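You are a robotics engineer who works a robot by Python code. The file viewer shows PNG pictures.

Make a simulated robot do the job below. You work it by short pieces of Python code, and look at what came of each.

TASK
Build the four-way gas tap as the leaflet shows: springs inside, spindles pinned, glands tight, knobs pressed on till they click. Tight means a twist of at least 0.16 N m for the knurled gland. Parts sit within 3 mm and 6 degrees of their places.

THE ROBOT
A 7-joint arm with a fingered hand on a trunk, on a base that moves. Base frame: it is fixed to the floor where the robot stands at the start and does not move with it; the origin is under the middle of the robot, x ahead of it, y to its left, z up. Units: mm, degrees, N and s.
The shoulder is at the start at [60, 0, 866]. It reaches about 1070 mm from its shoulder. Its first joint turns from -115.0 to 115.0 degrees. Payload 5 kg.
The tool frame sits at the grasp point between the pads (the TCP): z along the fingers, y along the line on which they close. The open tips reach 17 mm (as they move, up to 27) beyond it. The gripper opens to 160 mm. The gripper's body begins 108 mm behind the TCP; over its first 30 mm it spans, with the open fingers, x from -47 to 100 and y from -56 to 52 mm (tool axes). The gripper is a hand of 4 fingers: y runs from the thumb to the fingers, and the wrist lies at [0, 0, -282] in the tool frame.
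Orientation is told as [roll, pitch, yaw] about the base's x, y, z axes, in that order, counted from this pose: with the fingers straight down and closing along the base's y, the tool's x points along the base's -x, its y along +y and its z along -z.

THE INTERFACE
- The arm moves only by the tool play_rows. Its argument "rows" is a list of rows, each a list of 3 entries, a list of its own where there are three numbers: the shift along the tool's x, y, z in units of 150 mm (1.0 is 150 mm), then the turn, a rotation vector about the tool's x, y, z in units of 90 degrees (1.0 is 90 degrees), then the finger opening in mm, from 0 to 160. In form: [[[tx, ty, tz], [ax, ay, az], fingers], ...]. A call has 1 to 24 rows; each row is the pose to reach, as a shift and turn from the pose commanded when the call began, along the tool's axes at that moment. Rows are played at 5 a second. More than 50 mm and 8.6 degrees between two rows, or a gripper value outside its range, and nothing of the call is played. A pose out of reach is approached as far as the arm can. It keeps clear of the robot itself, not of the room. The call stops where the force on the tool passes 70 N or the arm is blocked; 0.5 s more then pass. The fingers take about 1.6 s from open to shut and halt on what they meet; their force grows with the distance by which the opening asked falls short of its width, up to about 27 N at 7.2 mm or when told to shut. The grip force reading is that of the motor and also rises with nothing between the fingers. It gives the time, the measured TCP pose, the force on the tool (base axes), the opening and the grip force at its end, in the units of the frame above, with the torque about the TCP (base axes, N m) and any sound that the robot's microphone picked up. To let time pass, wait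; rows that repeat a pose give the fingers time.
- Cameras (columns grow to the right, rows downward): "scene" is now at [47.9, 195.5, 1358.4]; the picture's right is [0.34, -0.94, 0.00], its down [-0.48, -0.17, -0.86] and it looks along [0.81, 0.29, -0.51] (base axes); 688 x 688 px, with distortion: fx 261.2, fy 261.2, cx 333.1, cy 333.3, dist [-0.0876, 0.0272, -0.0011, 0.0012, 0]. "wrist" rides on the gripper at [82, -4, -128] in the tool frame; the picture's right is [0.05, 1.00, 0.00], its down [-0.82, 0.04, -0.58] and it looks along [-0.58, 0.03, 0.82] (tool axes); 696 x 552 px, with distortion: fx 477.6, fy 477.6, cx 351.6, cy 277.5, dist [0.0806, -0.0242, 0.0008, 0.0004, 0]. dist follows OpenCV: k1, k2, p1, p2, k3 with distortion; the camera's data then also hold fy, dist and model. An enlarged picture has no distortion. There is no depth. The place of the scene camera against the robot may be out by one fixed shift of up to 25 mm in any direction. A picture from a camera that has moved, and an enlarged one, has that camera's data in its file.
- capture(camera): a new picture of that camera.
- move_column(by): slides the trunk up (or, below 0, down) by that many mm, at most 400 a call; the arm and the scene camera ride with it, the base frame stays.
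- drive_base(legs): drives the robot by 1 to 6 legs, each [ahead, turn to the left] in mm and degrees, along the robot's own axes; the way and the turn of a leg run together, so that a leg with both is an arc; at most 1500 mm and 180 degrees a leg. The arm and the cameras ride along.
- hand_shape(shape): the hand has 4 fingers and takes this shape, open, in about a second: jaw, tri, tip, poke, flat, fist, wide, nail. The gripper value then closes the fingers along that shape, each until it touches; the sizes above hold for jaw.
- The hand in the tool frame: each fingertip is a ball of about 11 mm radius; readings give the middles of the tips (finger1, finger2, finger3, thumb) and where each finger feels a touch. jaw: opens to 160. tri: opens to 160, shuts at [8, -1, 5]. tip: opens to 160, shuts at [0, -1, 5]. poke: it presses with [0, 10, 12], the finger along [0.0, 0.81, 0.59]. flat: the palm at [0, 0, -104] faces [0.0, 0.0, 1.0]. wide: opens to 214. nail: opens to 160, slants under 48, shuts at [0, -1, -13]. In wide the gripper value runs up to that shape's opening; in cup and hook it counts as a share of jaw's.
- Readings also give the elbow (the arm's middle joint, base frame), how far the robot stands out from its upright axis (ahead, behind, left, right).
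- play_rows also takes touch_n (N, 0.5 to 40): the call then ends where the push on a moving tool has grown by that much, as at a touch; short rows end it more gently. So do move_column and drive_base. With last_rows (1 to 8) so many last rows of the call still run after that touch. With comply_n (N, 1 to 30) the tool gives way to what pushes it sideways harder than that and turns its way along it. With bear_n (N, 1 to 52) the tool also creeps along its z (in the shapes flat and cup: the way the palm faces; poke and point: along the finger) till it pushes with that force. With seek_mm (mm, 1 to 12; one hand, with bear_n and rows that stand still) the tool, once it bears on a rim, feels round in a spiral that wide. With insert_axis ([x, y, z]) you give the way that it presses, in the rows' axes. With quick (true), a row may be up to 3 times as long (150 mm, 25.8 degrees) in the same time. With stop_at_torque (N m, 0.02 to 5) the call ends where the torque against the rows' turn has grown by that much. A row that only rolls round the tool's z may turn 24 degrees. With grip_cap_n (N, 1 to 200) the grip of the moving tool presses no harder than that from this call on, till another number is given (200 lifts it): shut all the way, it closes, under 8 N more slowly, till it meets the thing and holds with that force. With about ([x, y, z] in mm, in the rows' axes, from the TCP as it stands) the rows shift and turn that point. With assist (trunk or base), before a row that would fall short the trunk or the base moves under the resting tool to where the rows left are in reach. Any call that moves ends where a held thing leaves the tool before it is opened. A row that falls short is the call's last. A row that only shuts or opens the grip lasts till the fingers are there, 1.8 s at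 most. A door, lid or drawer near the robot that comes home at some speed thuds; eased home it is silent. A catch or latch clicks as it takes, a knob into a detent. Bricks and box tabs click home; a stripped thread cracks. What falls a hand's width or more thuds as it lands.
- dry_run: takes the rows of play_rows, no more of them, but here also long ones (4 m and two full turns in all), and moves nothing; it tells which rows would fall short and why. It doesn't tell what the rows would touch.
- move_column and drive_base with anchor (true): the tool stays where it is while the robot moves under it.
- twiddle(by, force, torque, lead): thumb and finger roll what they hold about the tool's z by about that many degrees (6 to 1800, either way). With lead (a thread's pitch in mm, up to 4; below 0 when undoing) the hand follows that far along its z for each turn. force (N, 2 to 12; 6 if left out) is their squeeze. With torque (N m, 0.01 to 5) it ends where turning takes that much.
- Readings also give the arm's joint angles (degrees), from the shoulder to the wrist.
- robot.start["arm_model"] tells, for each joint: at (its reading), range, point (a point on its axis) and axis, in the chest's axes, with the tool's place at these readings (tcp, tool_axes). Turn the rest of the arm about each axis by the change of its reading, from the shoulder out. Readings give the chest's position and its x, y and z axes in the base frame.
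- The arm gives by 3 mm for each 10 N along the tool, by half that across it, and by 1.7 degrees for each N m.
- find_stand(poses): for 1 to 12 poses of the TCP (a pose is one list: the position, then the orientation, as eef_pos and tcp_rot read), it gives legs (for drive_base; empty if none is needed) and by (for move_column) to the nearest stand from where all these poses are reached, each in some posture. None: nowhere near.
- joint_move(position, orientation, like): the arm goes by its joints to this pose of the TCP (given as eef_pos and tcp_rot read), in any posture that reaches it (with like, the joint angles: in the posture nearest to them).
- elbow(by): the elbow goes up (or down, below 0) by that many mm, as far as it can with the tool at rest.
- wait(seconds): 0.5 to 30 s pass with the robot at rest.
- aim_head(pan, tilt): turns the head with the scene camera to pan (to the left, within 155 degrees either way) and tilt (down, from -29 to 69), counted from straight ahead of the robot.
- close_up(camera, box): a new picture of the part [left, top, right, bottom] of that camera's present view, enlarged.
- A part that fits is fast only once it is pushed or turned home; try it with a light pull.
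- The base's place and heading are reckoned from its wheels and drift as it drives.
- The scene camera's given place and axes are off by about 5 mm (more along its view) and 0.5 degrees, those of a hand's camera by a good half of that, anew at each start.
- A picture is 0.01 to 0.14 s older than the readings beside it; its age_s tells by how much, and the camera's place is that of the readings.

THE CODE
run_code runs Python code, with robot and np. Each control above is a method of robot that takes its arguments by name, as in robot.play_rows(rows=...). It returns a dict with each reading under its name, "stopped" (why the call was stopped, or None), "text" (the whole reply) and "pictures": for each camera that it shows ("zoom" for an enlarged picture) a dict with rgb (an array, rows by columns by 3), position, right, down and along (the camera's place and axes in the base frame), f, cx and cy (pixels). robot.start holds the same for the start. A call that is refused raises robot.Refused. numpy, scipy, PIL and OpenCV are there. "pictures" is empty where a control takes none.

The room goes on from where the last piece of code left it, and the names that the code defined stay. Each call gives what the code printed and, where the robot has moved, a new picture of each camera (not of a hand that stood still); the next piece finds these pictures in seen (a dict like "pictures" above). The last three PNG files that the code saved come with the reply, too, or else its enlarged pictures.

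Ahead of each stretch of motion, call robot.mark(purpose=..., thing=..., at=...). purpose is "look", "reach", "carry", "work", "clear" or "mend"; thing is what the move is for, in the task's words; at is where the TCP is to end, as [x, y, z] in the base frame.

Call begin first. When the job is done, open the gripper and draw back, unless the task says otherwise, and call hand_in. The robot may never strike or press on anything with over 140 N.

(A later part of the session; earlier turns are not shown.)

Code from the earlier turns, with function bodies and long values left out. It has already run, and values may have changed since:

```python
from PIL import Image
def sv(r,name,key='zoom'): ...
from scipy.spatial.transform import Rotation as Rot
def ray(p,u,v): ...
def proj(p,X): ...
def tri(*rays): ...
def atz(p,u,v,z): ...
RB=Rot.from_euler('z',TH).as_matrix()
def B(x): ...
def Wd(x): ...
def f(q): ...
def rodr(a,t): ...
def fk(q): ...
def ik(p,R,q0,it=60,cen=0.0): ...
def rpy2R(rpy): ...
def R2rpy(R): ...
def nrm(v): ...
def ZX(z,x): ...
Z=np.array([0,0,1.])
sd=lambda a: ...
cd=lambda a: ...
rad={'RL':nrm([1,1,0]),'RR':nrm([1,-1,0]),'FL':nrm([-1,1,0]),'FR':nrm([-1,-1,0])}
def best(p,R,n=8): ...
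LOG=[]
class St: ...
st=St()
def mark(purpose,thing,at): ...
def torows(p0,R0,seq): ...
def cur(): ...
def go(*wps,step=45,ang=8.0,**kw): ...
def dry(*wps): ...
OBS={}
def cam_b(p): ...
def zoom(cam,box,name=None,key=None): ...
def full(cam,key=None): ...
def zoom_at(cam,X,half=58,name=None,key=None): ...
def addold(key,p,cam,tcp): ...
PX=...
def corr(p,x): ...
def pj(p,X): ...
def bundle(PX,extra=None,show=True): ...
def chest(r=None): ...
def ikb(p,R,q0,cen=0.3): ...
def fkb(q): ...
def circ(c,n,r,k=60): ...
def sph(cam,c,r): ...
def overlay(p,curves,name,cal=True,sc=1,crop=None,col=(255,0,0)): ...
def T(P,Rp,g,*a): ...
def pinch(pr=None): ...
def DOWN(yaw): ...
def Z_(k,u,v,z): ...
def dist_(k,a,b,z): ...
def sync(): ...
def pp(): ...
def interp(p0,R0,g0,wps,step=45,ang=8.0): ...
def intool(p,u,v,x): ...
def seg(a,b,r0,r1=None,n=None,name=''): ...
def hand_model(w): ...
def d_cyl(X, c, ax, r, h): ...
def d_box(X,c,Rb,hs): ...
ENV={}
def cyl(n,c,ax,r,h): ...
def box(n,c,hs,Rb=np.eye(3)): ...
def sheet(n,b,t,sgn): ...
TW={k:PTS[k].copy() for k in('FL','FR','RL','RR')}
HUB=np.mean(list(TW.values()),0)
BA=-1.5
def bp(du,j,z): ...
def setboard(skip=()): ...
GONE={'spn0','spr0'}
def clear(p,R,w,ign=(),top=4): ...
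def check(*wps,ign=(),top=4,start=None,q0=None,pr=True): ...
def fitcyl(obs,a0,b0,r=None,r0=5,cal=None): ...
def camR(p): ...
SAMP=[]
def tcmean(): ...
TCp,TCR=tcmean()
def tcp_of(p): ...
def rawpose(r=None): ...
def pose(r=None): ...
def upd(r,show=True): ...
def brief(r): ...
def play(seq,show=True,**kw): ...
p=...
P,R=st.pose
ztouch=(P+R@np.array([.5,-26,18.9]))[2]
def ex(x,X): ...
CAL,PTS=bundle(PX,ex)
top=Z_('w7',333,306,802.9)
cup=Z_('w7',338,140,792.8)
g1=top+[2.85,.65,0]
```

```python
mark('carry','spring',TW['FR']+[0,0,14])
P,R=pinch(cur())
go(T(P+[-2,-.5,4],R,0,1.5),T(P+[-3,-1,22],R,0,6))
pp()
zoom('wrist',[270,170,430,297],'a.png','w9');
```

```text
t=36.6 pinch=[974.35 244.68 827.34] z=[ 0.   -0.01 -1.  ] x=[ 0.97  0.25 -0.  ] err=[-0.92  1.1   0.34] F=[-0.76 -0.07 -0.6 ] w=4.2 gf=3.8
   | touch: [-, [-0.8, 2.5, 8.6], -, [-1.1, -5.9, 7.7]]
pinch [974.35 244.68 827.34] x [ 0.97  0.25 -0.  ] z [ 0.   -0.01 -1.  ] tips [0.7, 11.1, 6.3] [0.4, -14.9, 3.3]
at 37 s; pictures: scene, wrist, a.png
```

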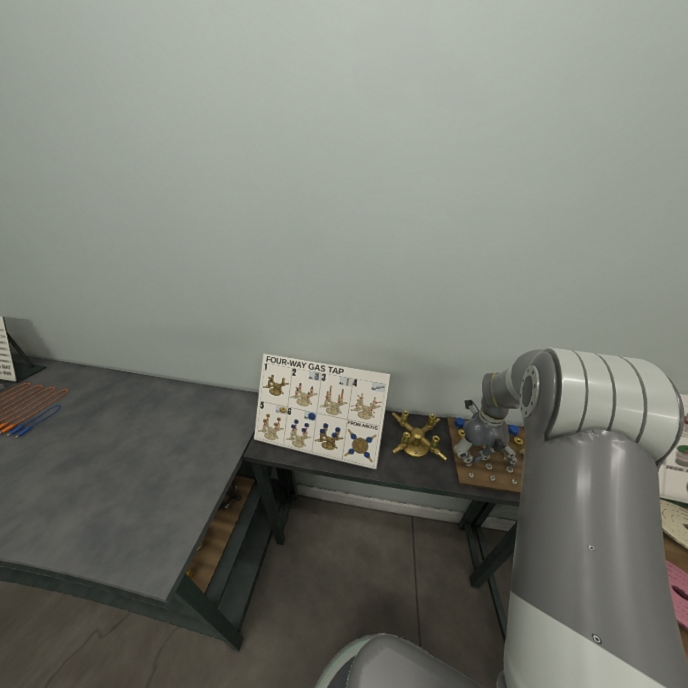

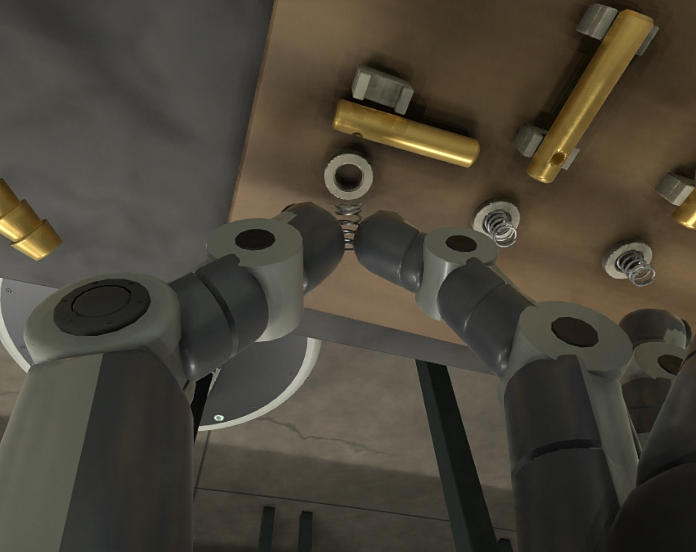

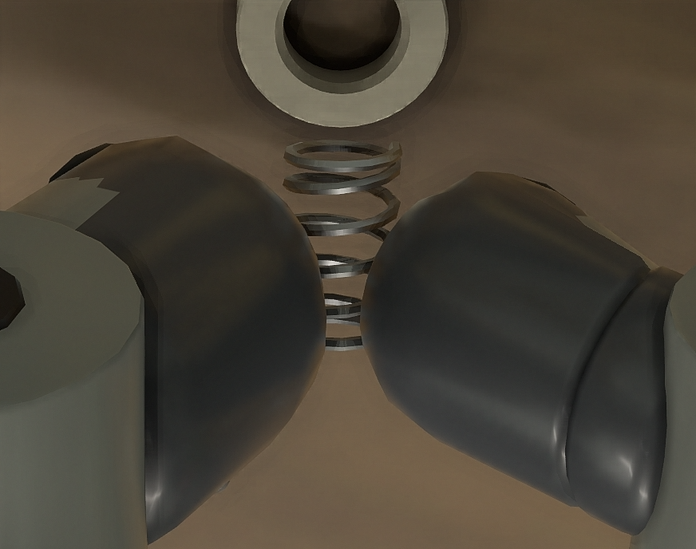

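```python
_hm=hand_model
def hand_model(w):
    C_,r_,nm=_hm(w);k=[i for i,n in enumerate(nm) if 'nail' not in n and n!='box']
    tt=np.array([0,-14-w/2,4]);ft=np.array([0,11+w/2,6.4])
    add=[(tt+[s,-3.5,13],2,'thumbnail') for s in(-3,3)]+[(tt+[0,-7,7],5.5,'thumbnail')]+[(ft+[s,-2,12],2,'fingernail') for s in(-3,3)]+[(np.array([x,0,-138]),13,'box') for x in(-55,-70)]
    return np.r_[C_[k],[a[0] for a in add]],np.r_[r_[k],[a[1] for a in add]],[nm[i] for i in k]+[a[2] for a in add]
ZB=790.0;ZT=884.4
TW={k:PTS[k].copy() for k in('FL','FR','RL','RR')}
def setbody():
    global HUB
    HUB=np.mean(list(TW.values()),0)
    for k in TW:
        TW[k][2]=ZT;r_=rad[k];cyl('tow'+k,TW[k]-[0,0,40],Z,10,40);cyl('towb'+k,TW[k]-[0,0,58],Z,11.5,21);cyl('noz'+k,[*TW[k][:2],837.7],r_,5.5,50);cyl('nut'+k,[*TW[k][:2],837.7],r_,8,23);cyl('arm'+k,[*HUB[:2],837.7],r_,9,60)
    cyl('hub',[*HUB[:2],782],Z,21,68);cyl('foot',[*HUB[:2],780],Z,45,12)
setbody();box('table',[1033,480,767],[145,490,15]);box('green',[850,-410,758],[330,400,26])
def setboard():
    Rb=Rot.from_euler('z',BA,degrees=True).as_matrix()
    box('board',bp(62,1.53,ZB-4),[130,135,4],Rb)
    for j in range(4):
        cyl(f'pin{j}',bp(-40,j,ZB),Z,2,16.8);cyl(f'sock{j}',bp(-40,j,ZB),Z,6.4,4.3)
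        cyl(f'spr{j}',bp(0,j,ZB),Z,4.5,15);cyl(f'cup{j}',bp(0,j,ZB),Z,9.25,3)
        cyl(f'spn{j}',bp(24.5,j,803.6),Rb[:,0],5,52)
        box(f'crA{j}',bp(33.3,j,ZB+7),[4,9,7],Rb);box(f'crB{j}',bp(71,j,ZB+7),[4,9,7],Rb)
        cyl(f'gl{j}',bp(112,j,ZB),Z,14.5,12.5);cyl(f'knob{j}',bp(160,j,ZB),Z,16.5,19)
    for k in GONE: ENV.pop(k,None)
pz=zoom('wrist',[310,130,670,415],'a.png','w9b')
def tray(k,u,v):   # ray in pinch frame
    p=OBS[k];o,d=ray(corr(p,CAL),u,v);P,R=pinch(p['tcp']);return R.T@(o-P),R.T@d
o,db=tray('w9',342,158);_,dt=tray('w9',341,333)
Lb=8.85*OBS['w9']['f']/116;bot=o+db*Lb*1.005
from scipy.optimize import brentq
Lt=brentq(lambda L:np.linalg.norm(o+dt*L-bot)-14.2,Lb-12,Lb-.3);top=o+dt*Lt
print(bot,top,nrm(bot-top),np.degrees(np.arctan2((bot-top)[0],(bot-top)[2])))
```

```text
[ 9.46 -0.38  7.2 ] [ 0.86 -0.46 -4.1 ] [0.61 0.01 0.8 ] 37.26423693466484
at 37 s; pictures: a.png
```

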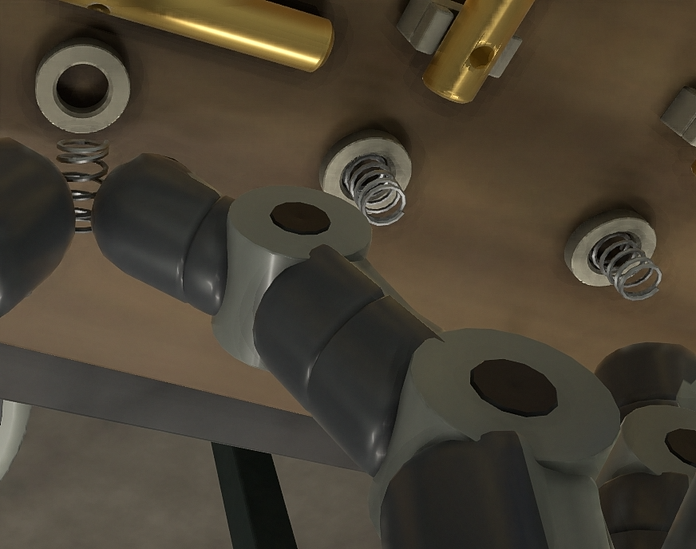

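```python
s2=Z_('w9b',366,166,793);s3=Z_('w9b',611,253,793);s1=Z_('w9b',82,90,793);print(s1,s2,s3,Z_('w9b',384,206,804.6),Z_('w9b',640,281,804.6))
BO=np.array([s1[0],s1[1],0]);BA=np.degrees(np.arctan2(s3[0]-s1[0],s1[1]-s3[1]));print(BA);setboard()
cyl('fallen',[1005,206,795],[-.01,1,0],5,52)
def LEAN(yaw,t):   # hand leans toward its camera side by t
    e=np.array([cd(yaw),sd(yaw),0]);return ZX(-Z*cd(t)-e*sd(t),e*cd(t)-Z*sd(t))
def hold(tip,Rp,off,g,*a): return T(np.array(tip)-Rp@np.array(off),Rp,g,*a)
off=np.array([8.2,-.4,10.6]);Rp=LEAN(-80,48)
wps=[T([980,275,895],LEAN(-35,20),0),hold(TW['FR']+[0,-12,22],Rp,off,0),hold(TW['FR']+[0,0,7],Rp,off,0,10)]
check(*wps);print(clear(*hold(TW['FR'],Rp,off,4.2)))
```

```text
[982.27 245.93 793.  ] [982.63 184.12 793.  ] [978.06 119.76 793.  ] [980.16 182.61 804.6 ] [978.54 119.68 804.6 ]
-1.9133770782975867
clear [(7.5, 'towFR', 'fingernail', 38), (22.8, 'cup0', 'fingernail', 0), (25.8, 'board', 'fingernail', 0), (26.4, 'fallen', 'fingernail', 0)] of 38 | q [  1.  50. -19.  76.  10. 116.  90.] margin 47 ikerr 0.0
[(2.1, 'towFR', 'thumbtip'), (37.5, 'towbFR', 'fingernail'), (38.4, 'towRR', 'thumb'), (38.8, 'armFR', 'thumbnail')]
at 37 s; pictures: none, as the robot has not moved
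```

```python
go(*wps,ang=8.4)
p=zoom('wrist',[270,120,430,247],'a.png','w10')
def spring_curves(p,off,ax,L=15,r=4.5):
    P,R=pinch(p['tcp'] if p['cam']=='wrist' else pose());b=P+R@np.array(off);a=R@nrm(ax);return [circ(b,a,r),circ(b-a*L,a,r)]
axs=[sd(48),0,cd(48)]
overlay(p,[circ(TW['FR'],Z,10),circ(TW['FR'],Z,6.7)]+spring_curves(p,off,axs),'a.png',sc=1.5)
p=zoom_at('scene',TW['FR'],58,None,'s10')
u,v=pj(corr(p,CAL),TW['FR'])
overlay(p,[circ(TW['FR'],Z,10)]+spring_curves(p,off,axs),'b.png',sc=5,crop=(int(u-100),int(v-120),int(u+100),int(v+60)))
```

```text
t=38.5 pinch=[979.3  271.68 885.62] z=[-0.25  0.15 -0.96] x=[ 0.84 -0.46 -0.29] err=[-10.42 -88.55 -17.46] F=[-0.06  0.13 -0.3 ] w=0.0 gf=4.1
   | heard: thud
   | stopped in row 8: the held thing left the tool; the commanded pose is now the measured one
at 40 s; pictures: scene, wrist, a.png, b.png
```

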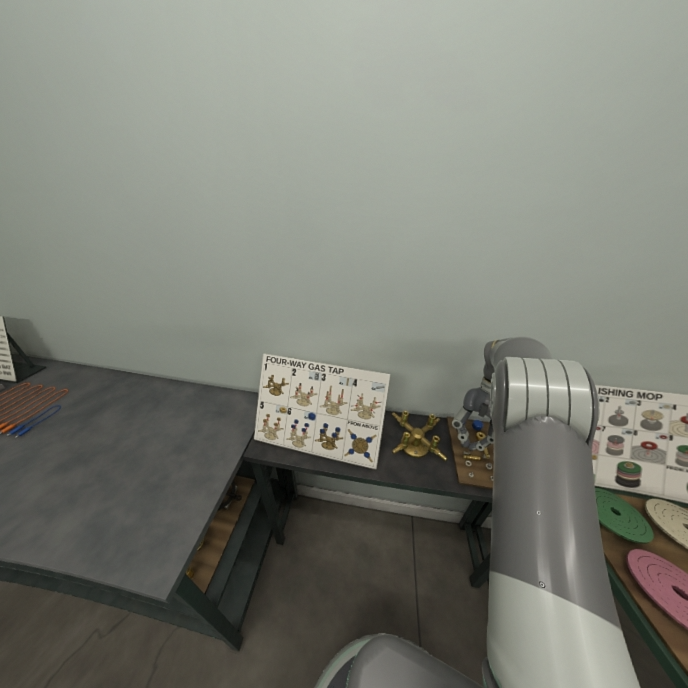

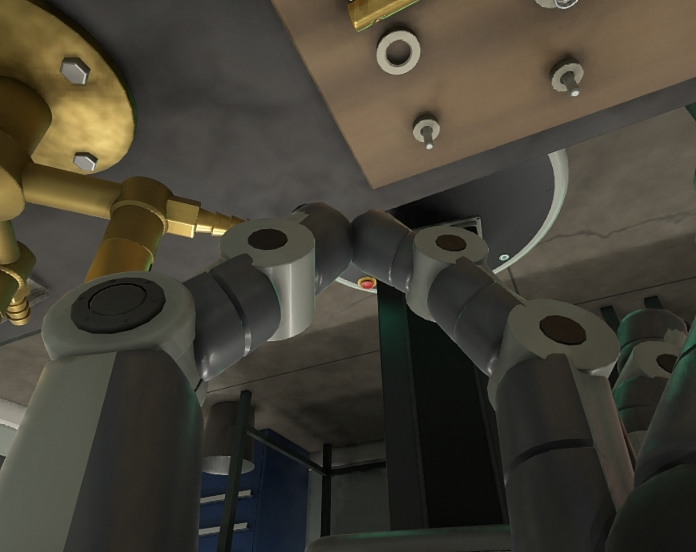

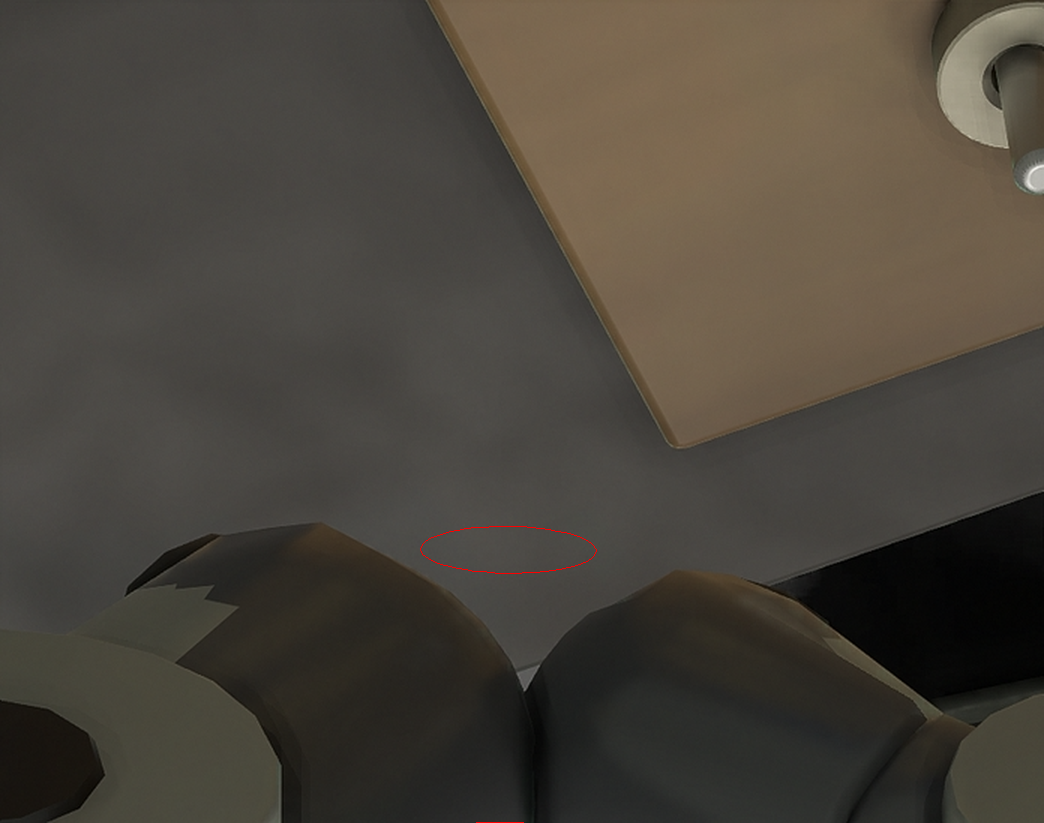

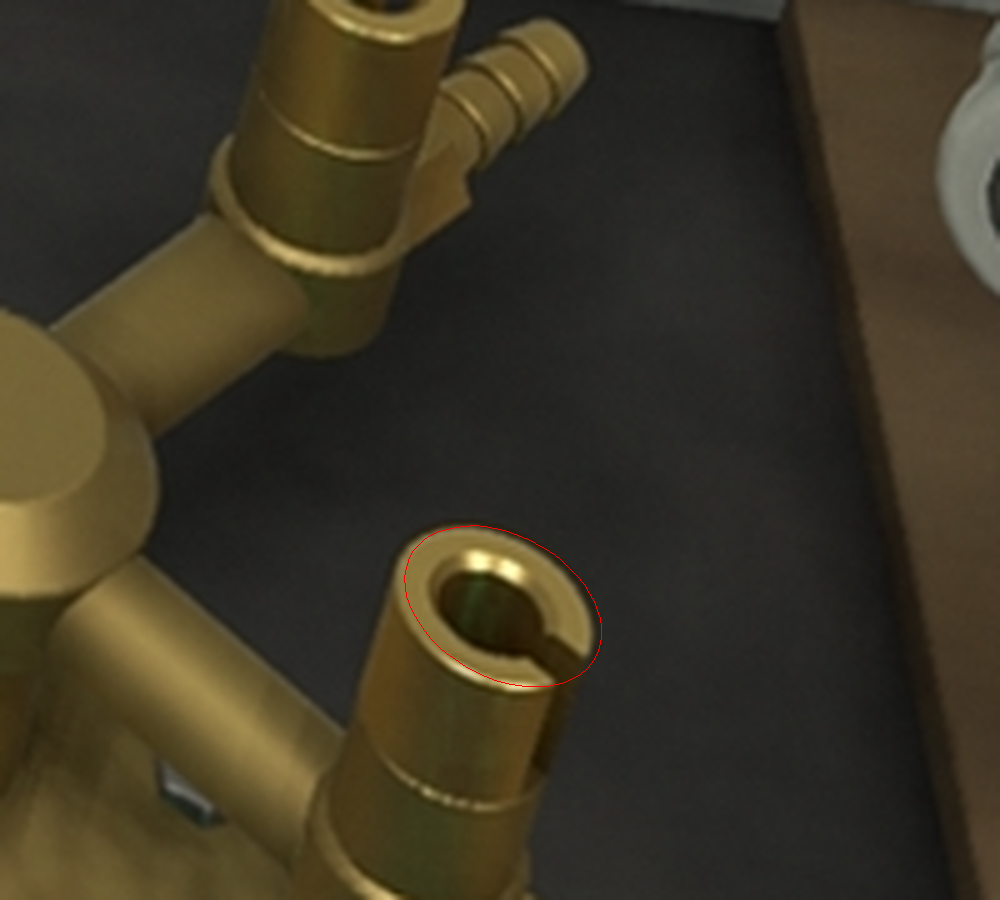

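```python
zoom('scene',[385,390,505,510],'a.png','s11')
zoom('scene',[280,470,500,688],'b.png','s11f')
zoom('wrist',[100,0,696,300],'c.png','w11');
```

```text
at 40 s; pictures: a.png, b.png, c.png
```

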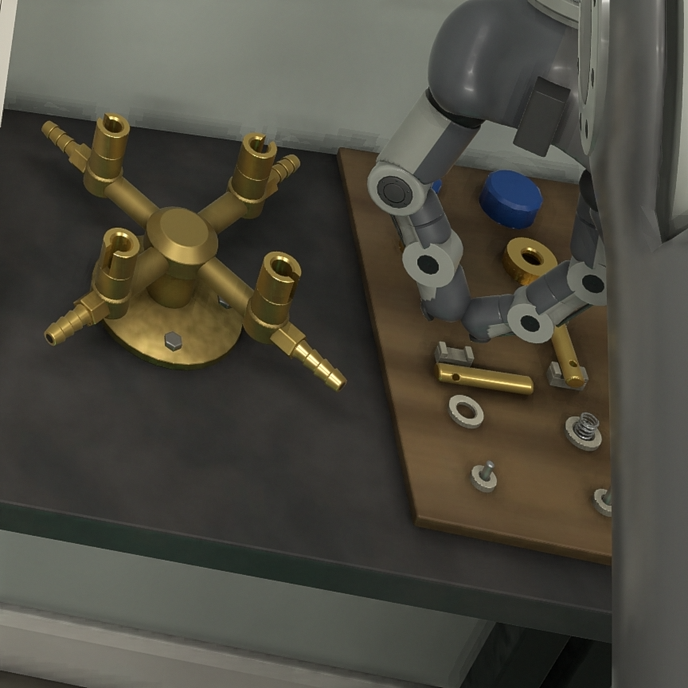

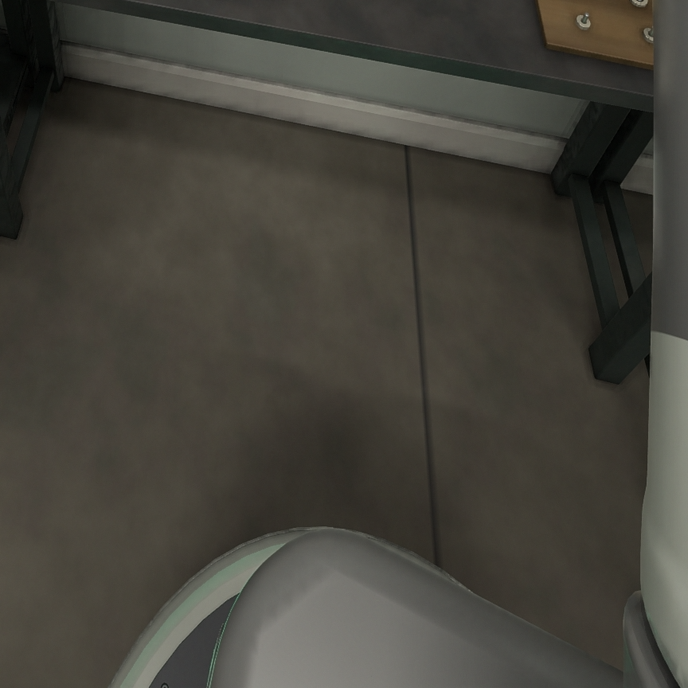

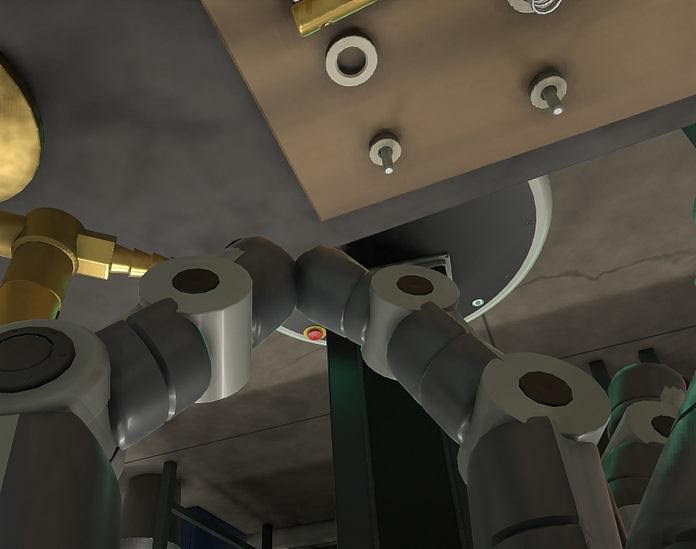

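```python
def mosaic(cam,x0,y0,nx,ny,w,h,name,gain=1.8,sc=1):
    rows=[]
    for j in range(ny):
        rows.append(np.hstack([zoom(cam,[x0+i*w,y0+j*h,x0+(i+1)*w,y0+(j+1)*h],None,f'{name}{i}{j}')['rgb'] for i in range(nx)]))
    im=np.clip(np.vstack(rows).astype(float)*gain,0,255).astype(np.uint8)
    Image.fromarray(im).resize((int(im.shape[1]*sc),int(im.shape[0]*sc))).save(name+'.png')
mosaic('scene',280,488,2,2,110,100,'m1')
mosaic('wrist',400,100,2,2,140,111,'m2')
mosaic('scene',60,468,2,2,115,110,'m3')
```

```text
at 40 s; pictures: m1.png, m2.png, m3.png
```

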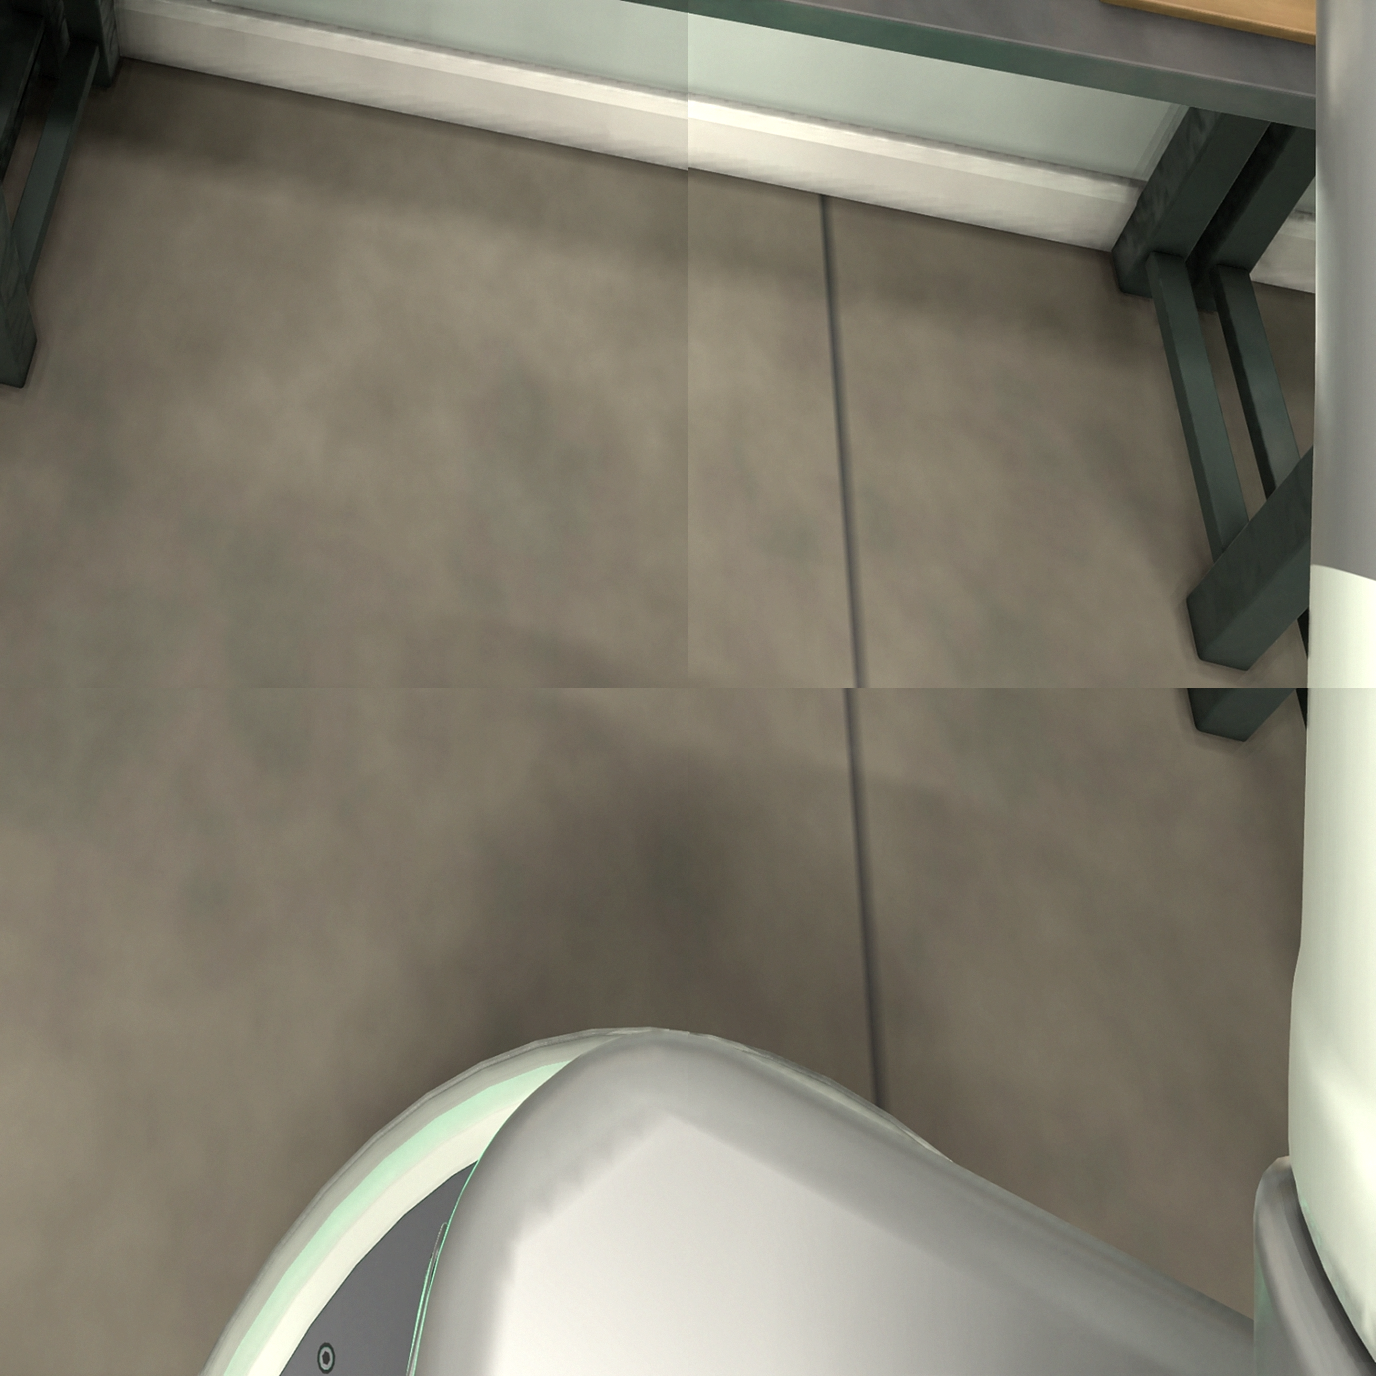

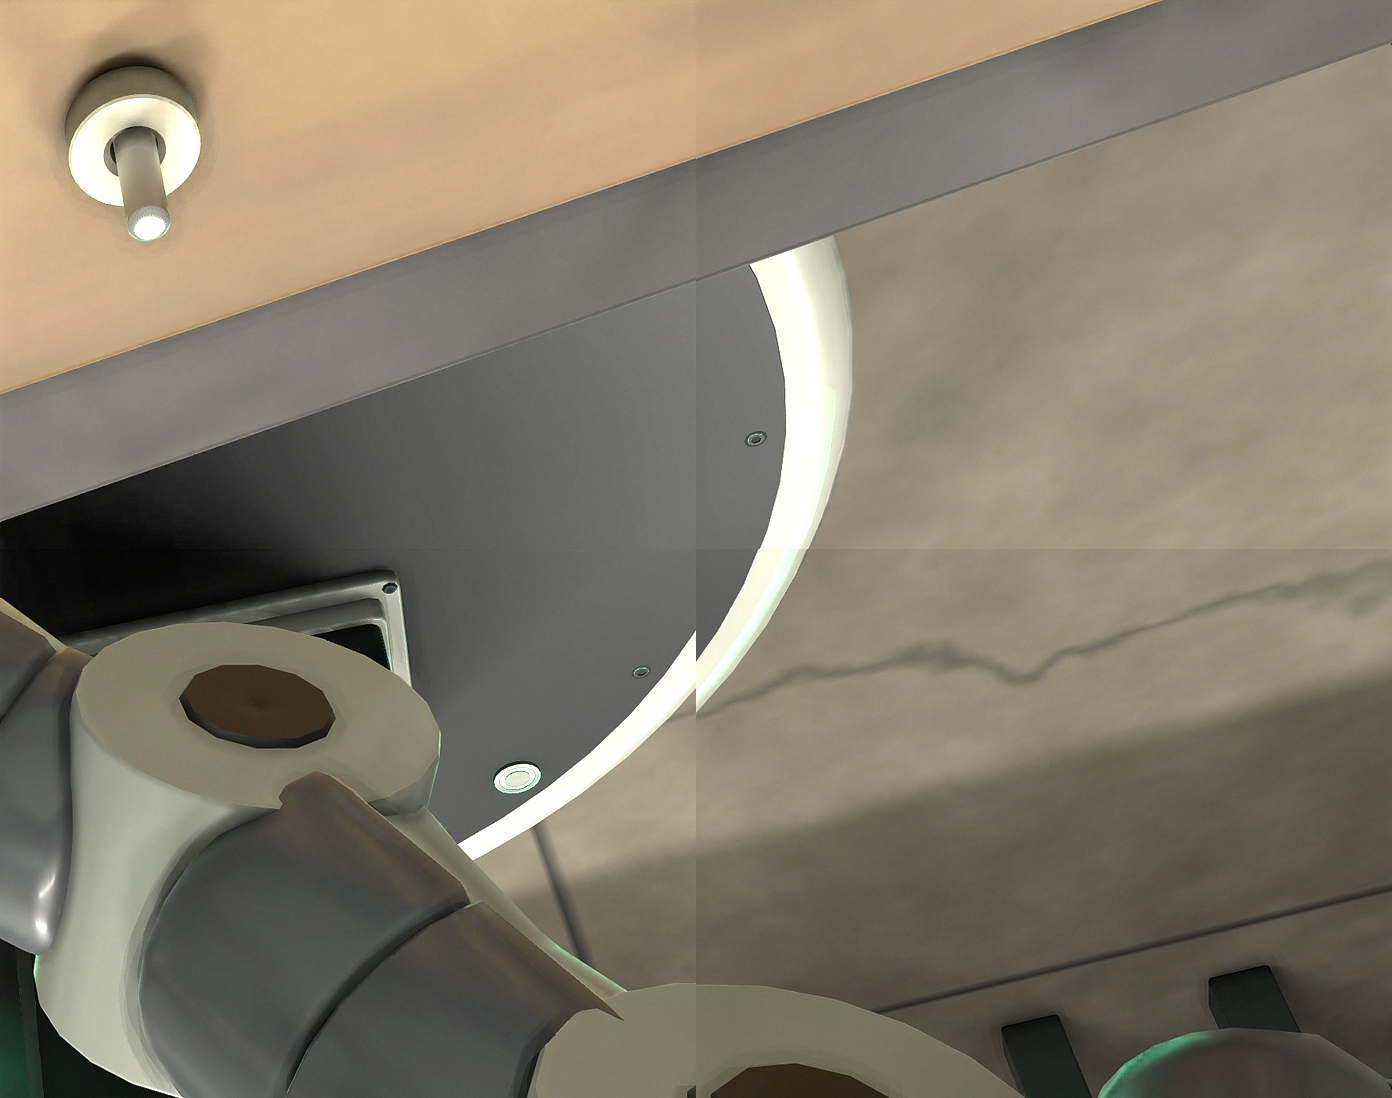

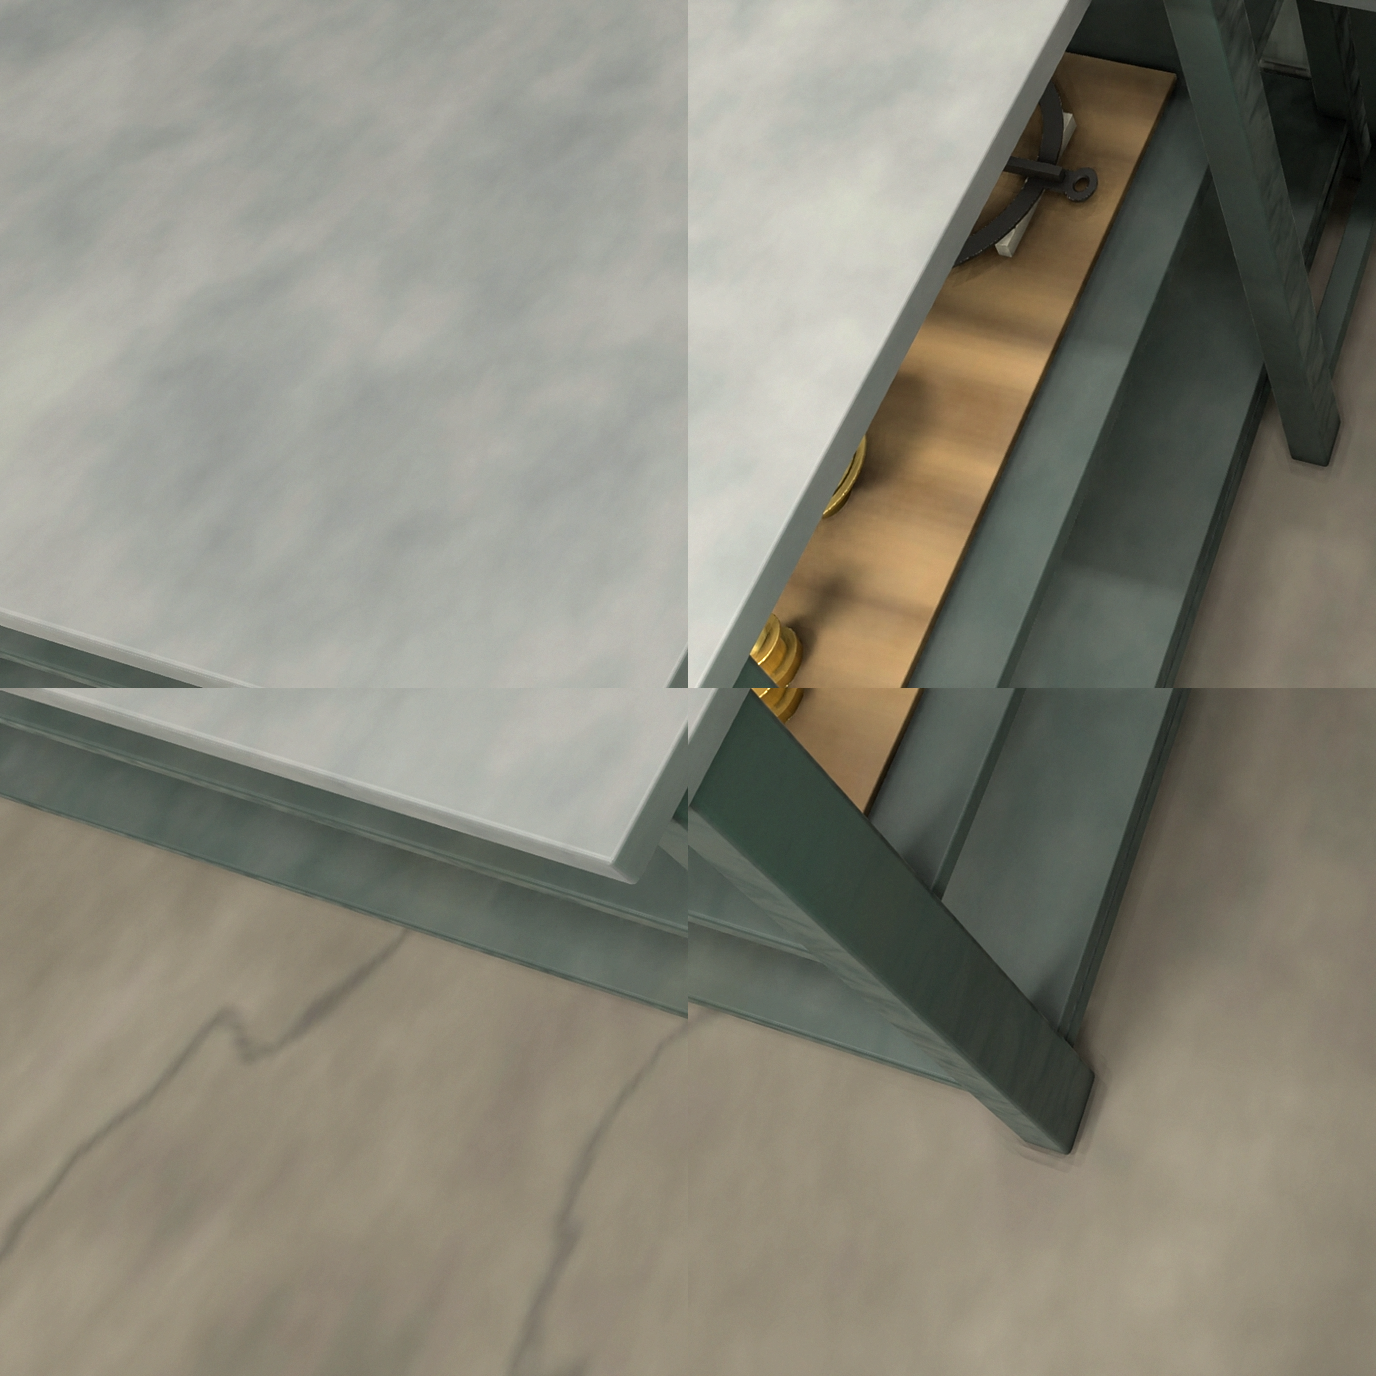

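```python
print(LOG[-1]['text'])
mosaic('wrist',170,270,2,2,180,141,'m1')
mosaic('wrist',0,0,2,2,180,141,'m2')
mosaic('scene',570,440,1,2,118,118,'m3')
```

```text
clock: 38.5
eef_pos: [849.3, 558.6, 890.8]
tcp_rot: [1.5, -16.7, 169.1]
force: [-0.1, 0.1, -0.3]
moment: [0.02, 0.03, 0.0]
grip_width: 0.0
finger_force: 4.1
shape: tip
fingertips: [[29.7, 123.3, -13.4], [-0.5, 9.0, 6.5], [-30.3, 122.6, -14.6], [0.5, -12.0, 3.3]]
joint angles: [-7.0, 44.0, -18.0, 76.9, -13.4, 93.5, 68.1]
elbow: [567.9, 570.5, 1316.3]
joints allow a turn about the tool's z of: [180.0, -270.0]
trunk travel left (down, up): [-673.0, 317.0]
robot x, y, heading: [224.3, 490.6, 8.7]
stands out: [781.0, 302.0, 345.0, 345.0]
chest position: [221.0, 492.9, 1063.5]
chest axes: [[0.9885, 0.1511, -0.0003], [-0.1511, 0.9885, -0.0001], [0.0003, 0.0001, 1.0]]
head pan, tilt: [19.7, 30.9]
heard: thud
stopped in row 8: the held thing left the tool; the commanded pose is now the measured one
at 40 s; pictures: m1.png, m2.png, m3.png
```

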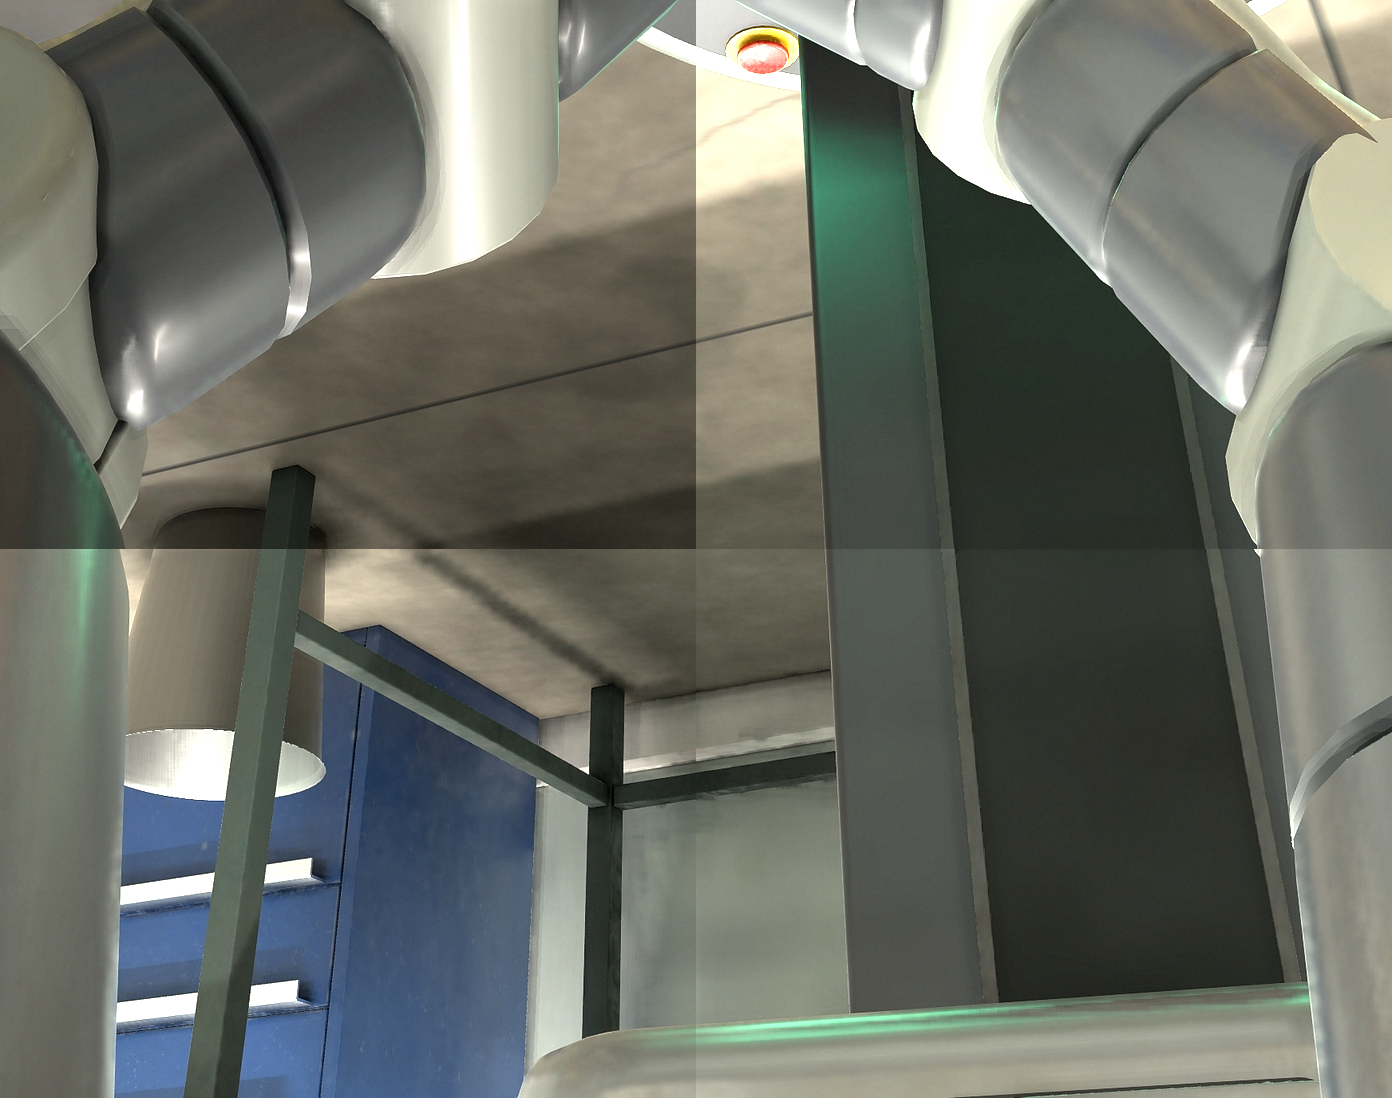

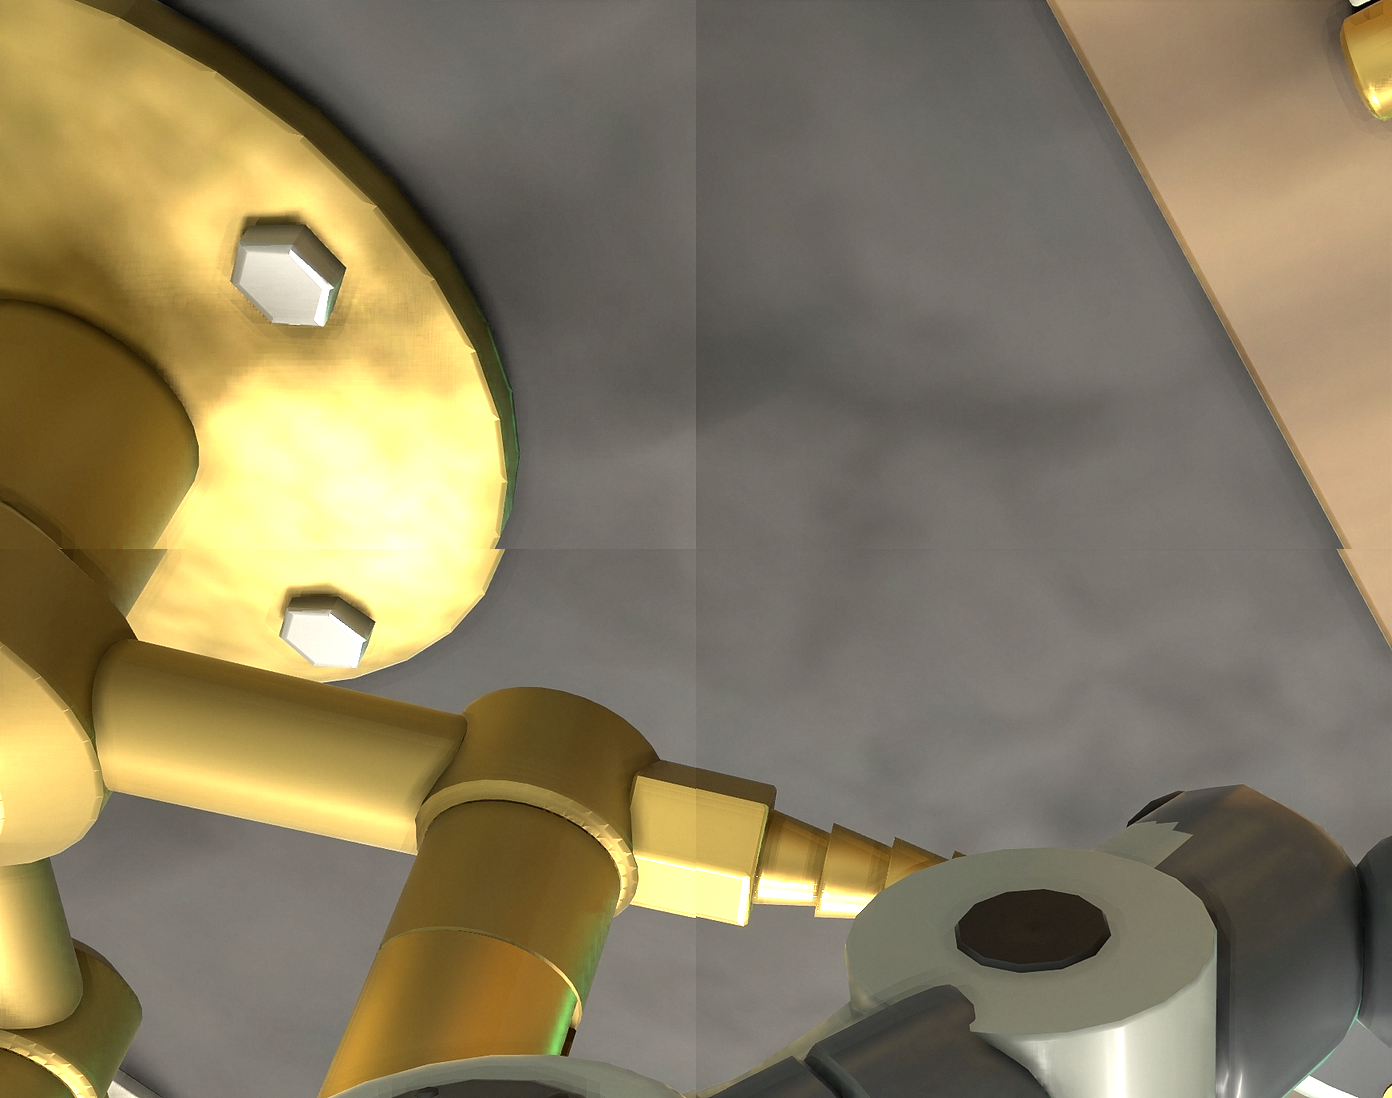

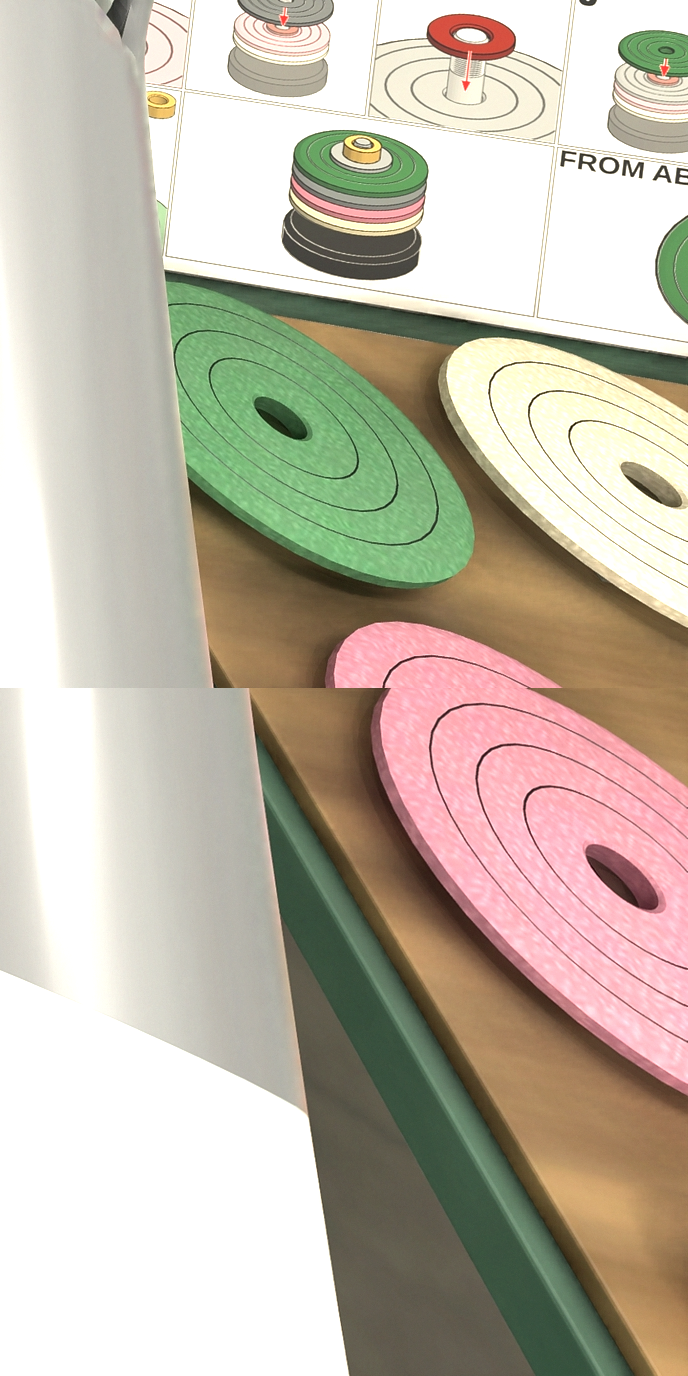

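```python
wp=T([1030,170,1010],LEAN(-10,-25),120)
check(wp)
mark('mend','spring',wp[0])
go(wp,ang=8.4)
mosaic('wrist',100,0,2,2,250,198,'m1',gain=1.5)
```

```text
clear [(20.3, 'towFR', 'thumbtip', 0), (37.7, 'towbFR', 'thumbnail', 0), (39.7, 'towRR', 'thumb', 0), (43.9, 'armFR', 'thumbnail', 0)] of 20 | q [ -3.  21. -17.  97.  -1.  49.  60.] margin 39 ikerr 0.0
t=41.4 pinch=[1028.24  169.81 1010.11] z=[ 0.42 -0.07 -0.9 ] x=[ 0.89 -0.16  0.43] err=[-1.79 -0.21  0.09] F=[ 0.22  0.67 -0.4 ] w=118.0 gf=0.2
at 41 s; pictures: scene, wrist, m1.png
```

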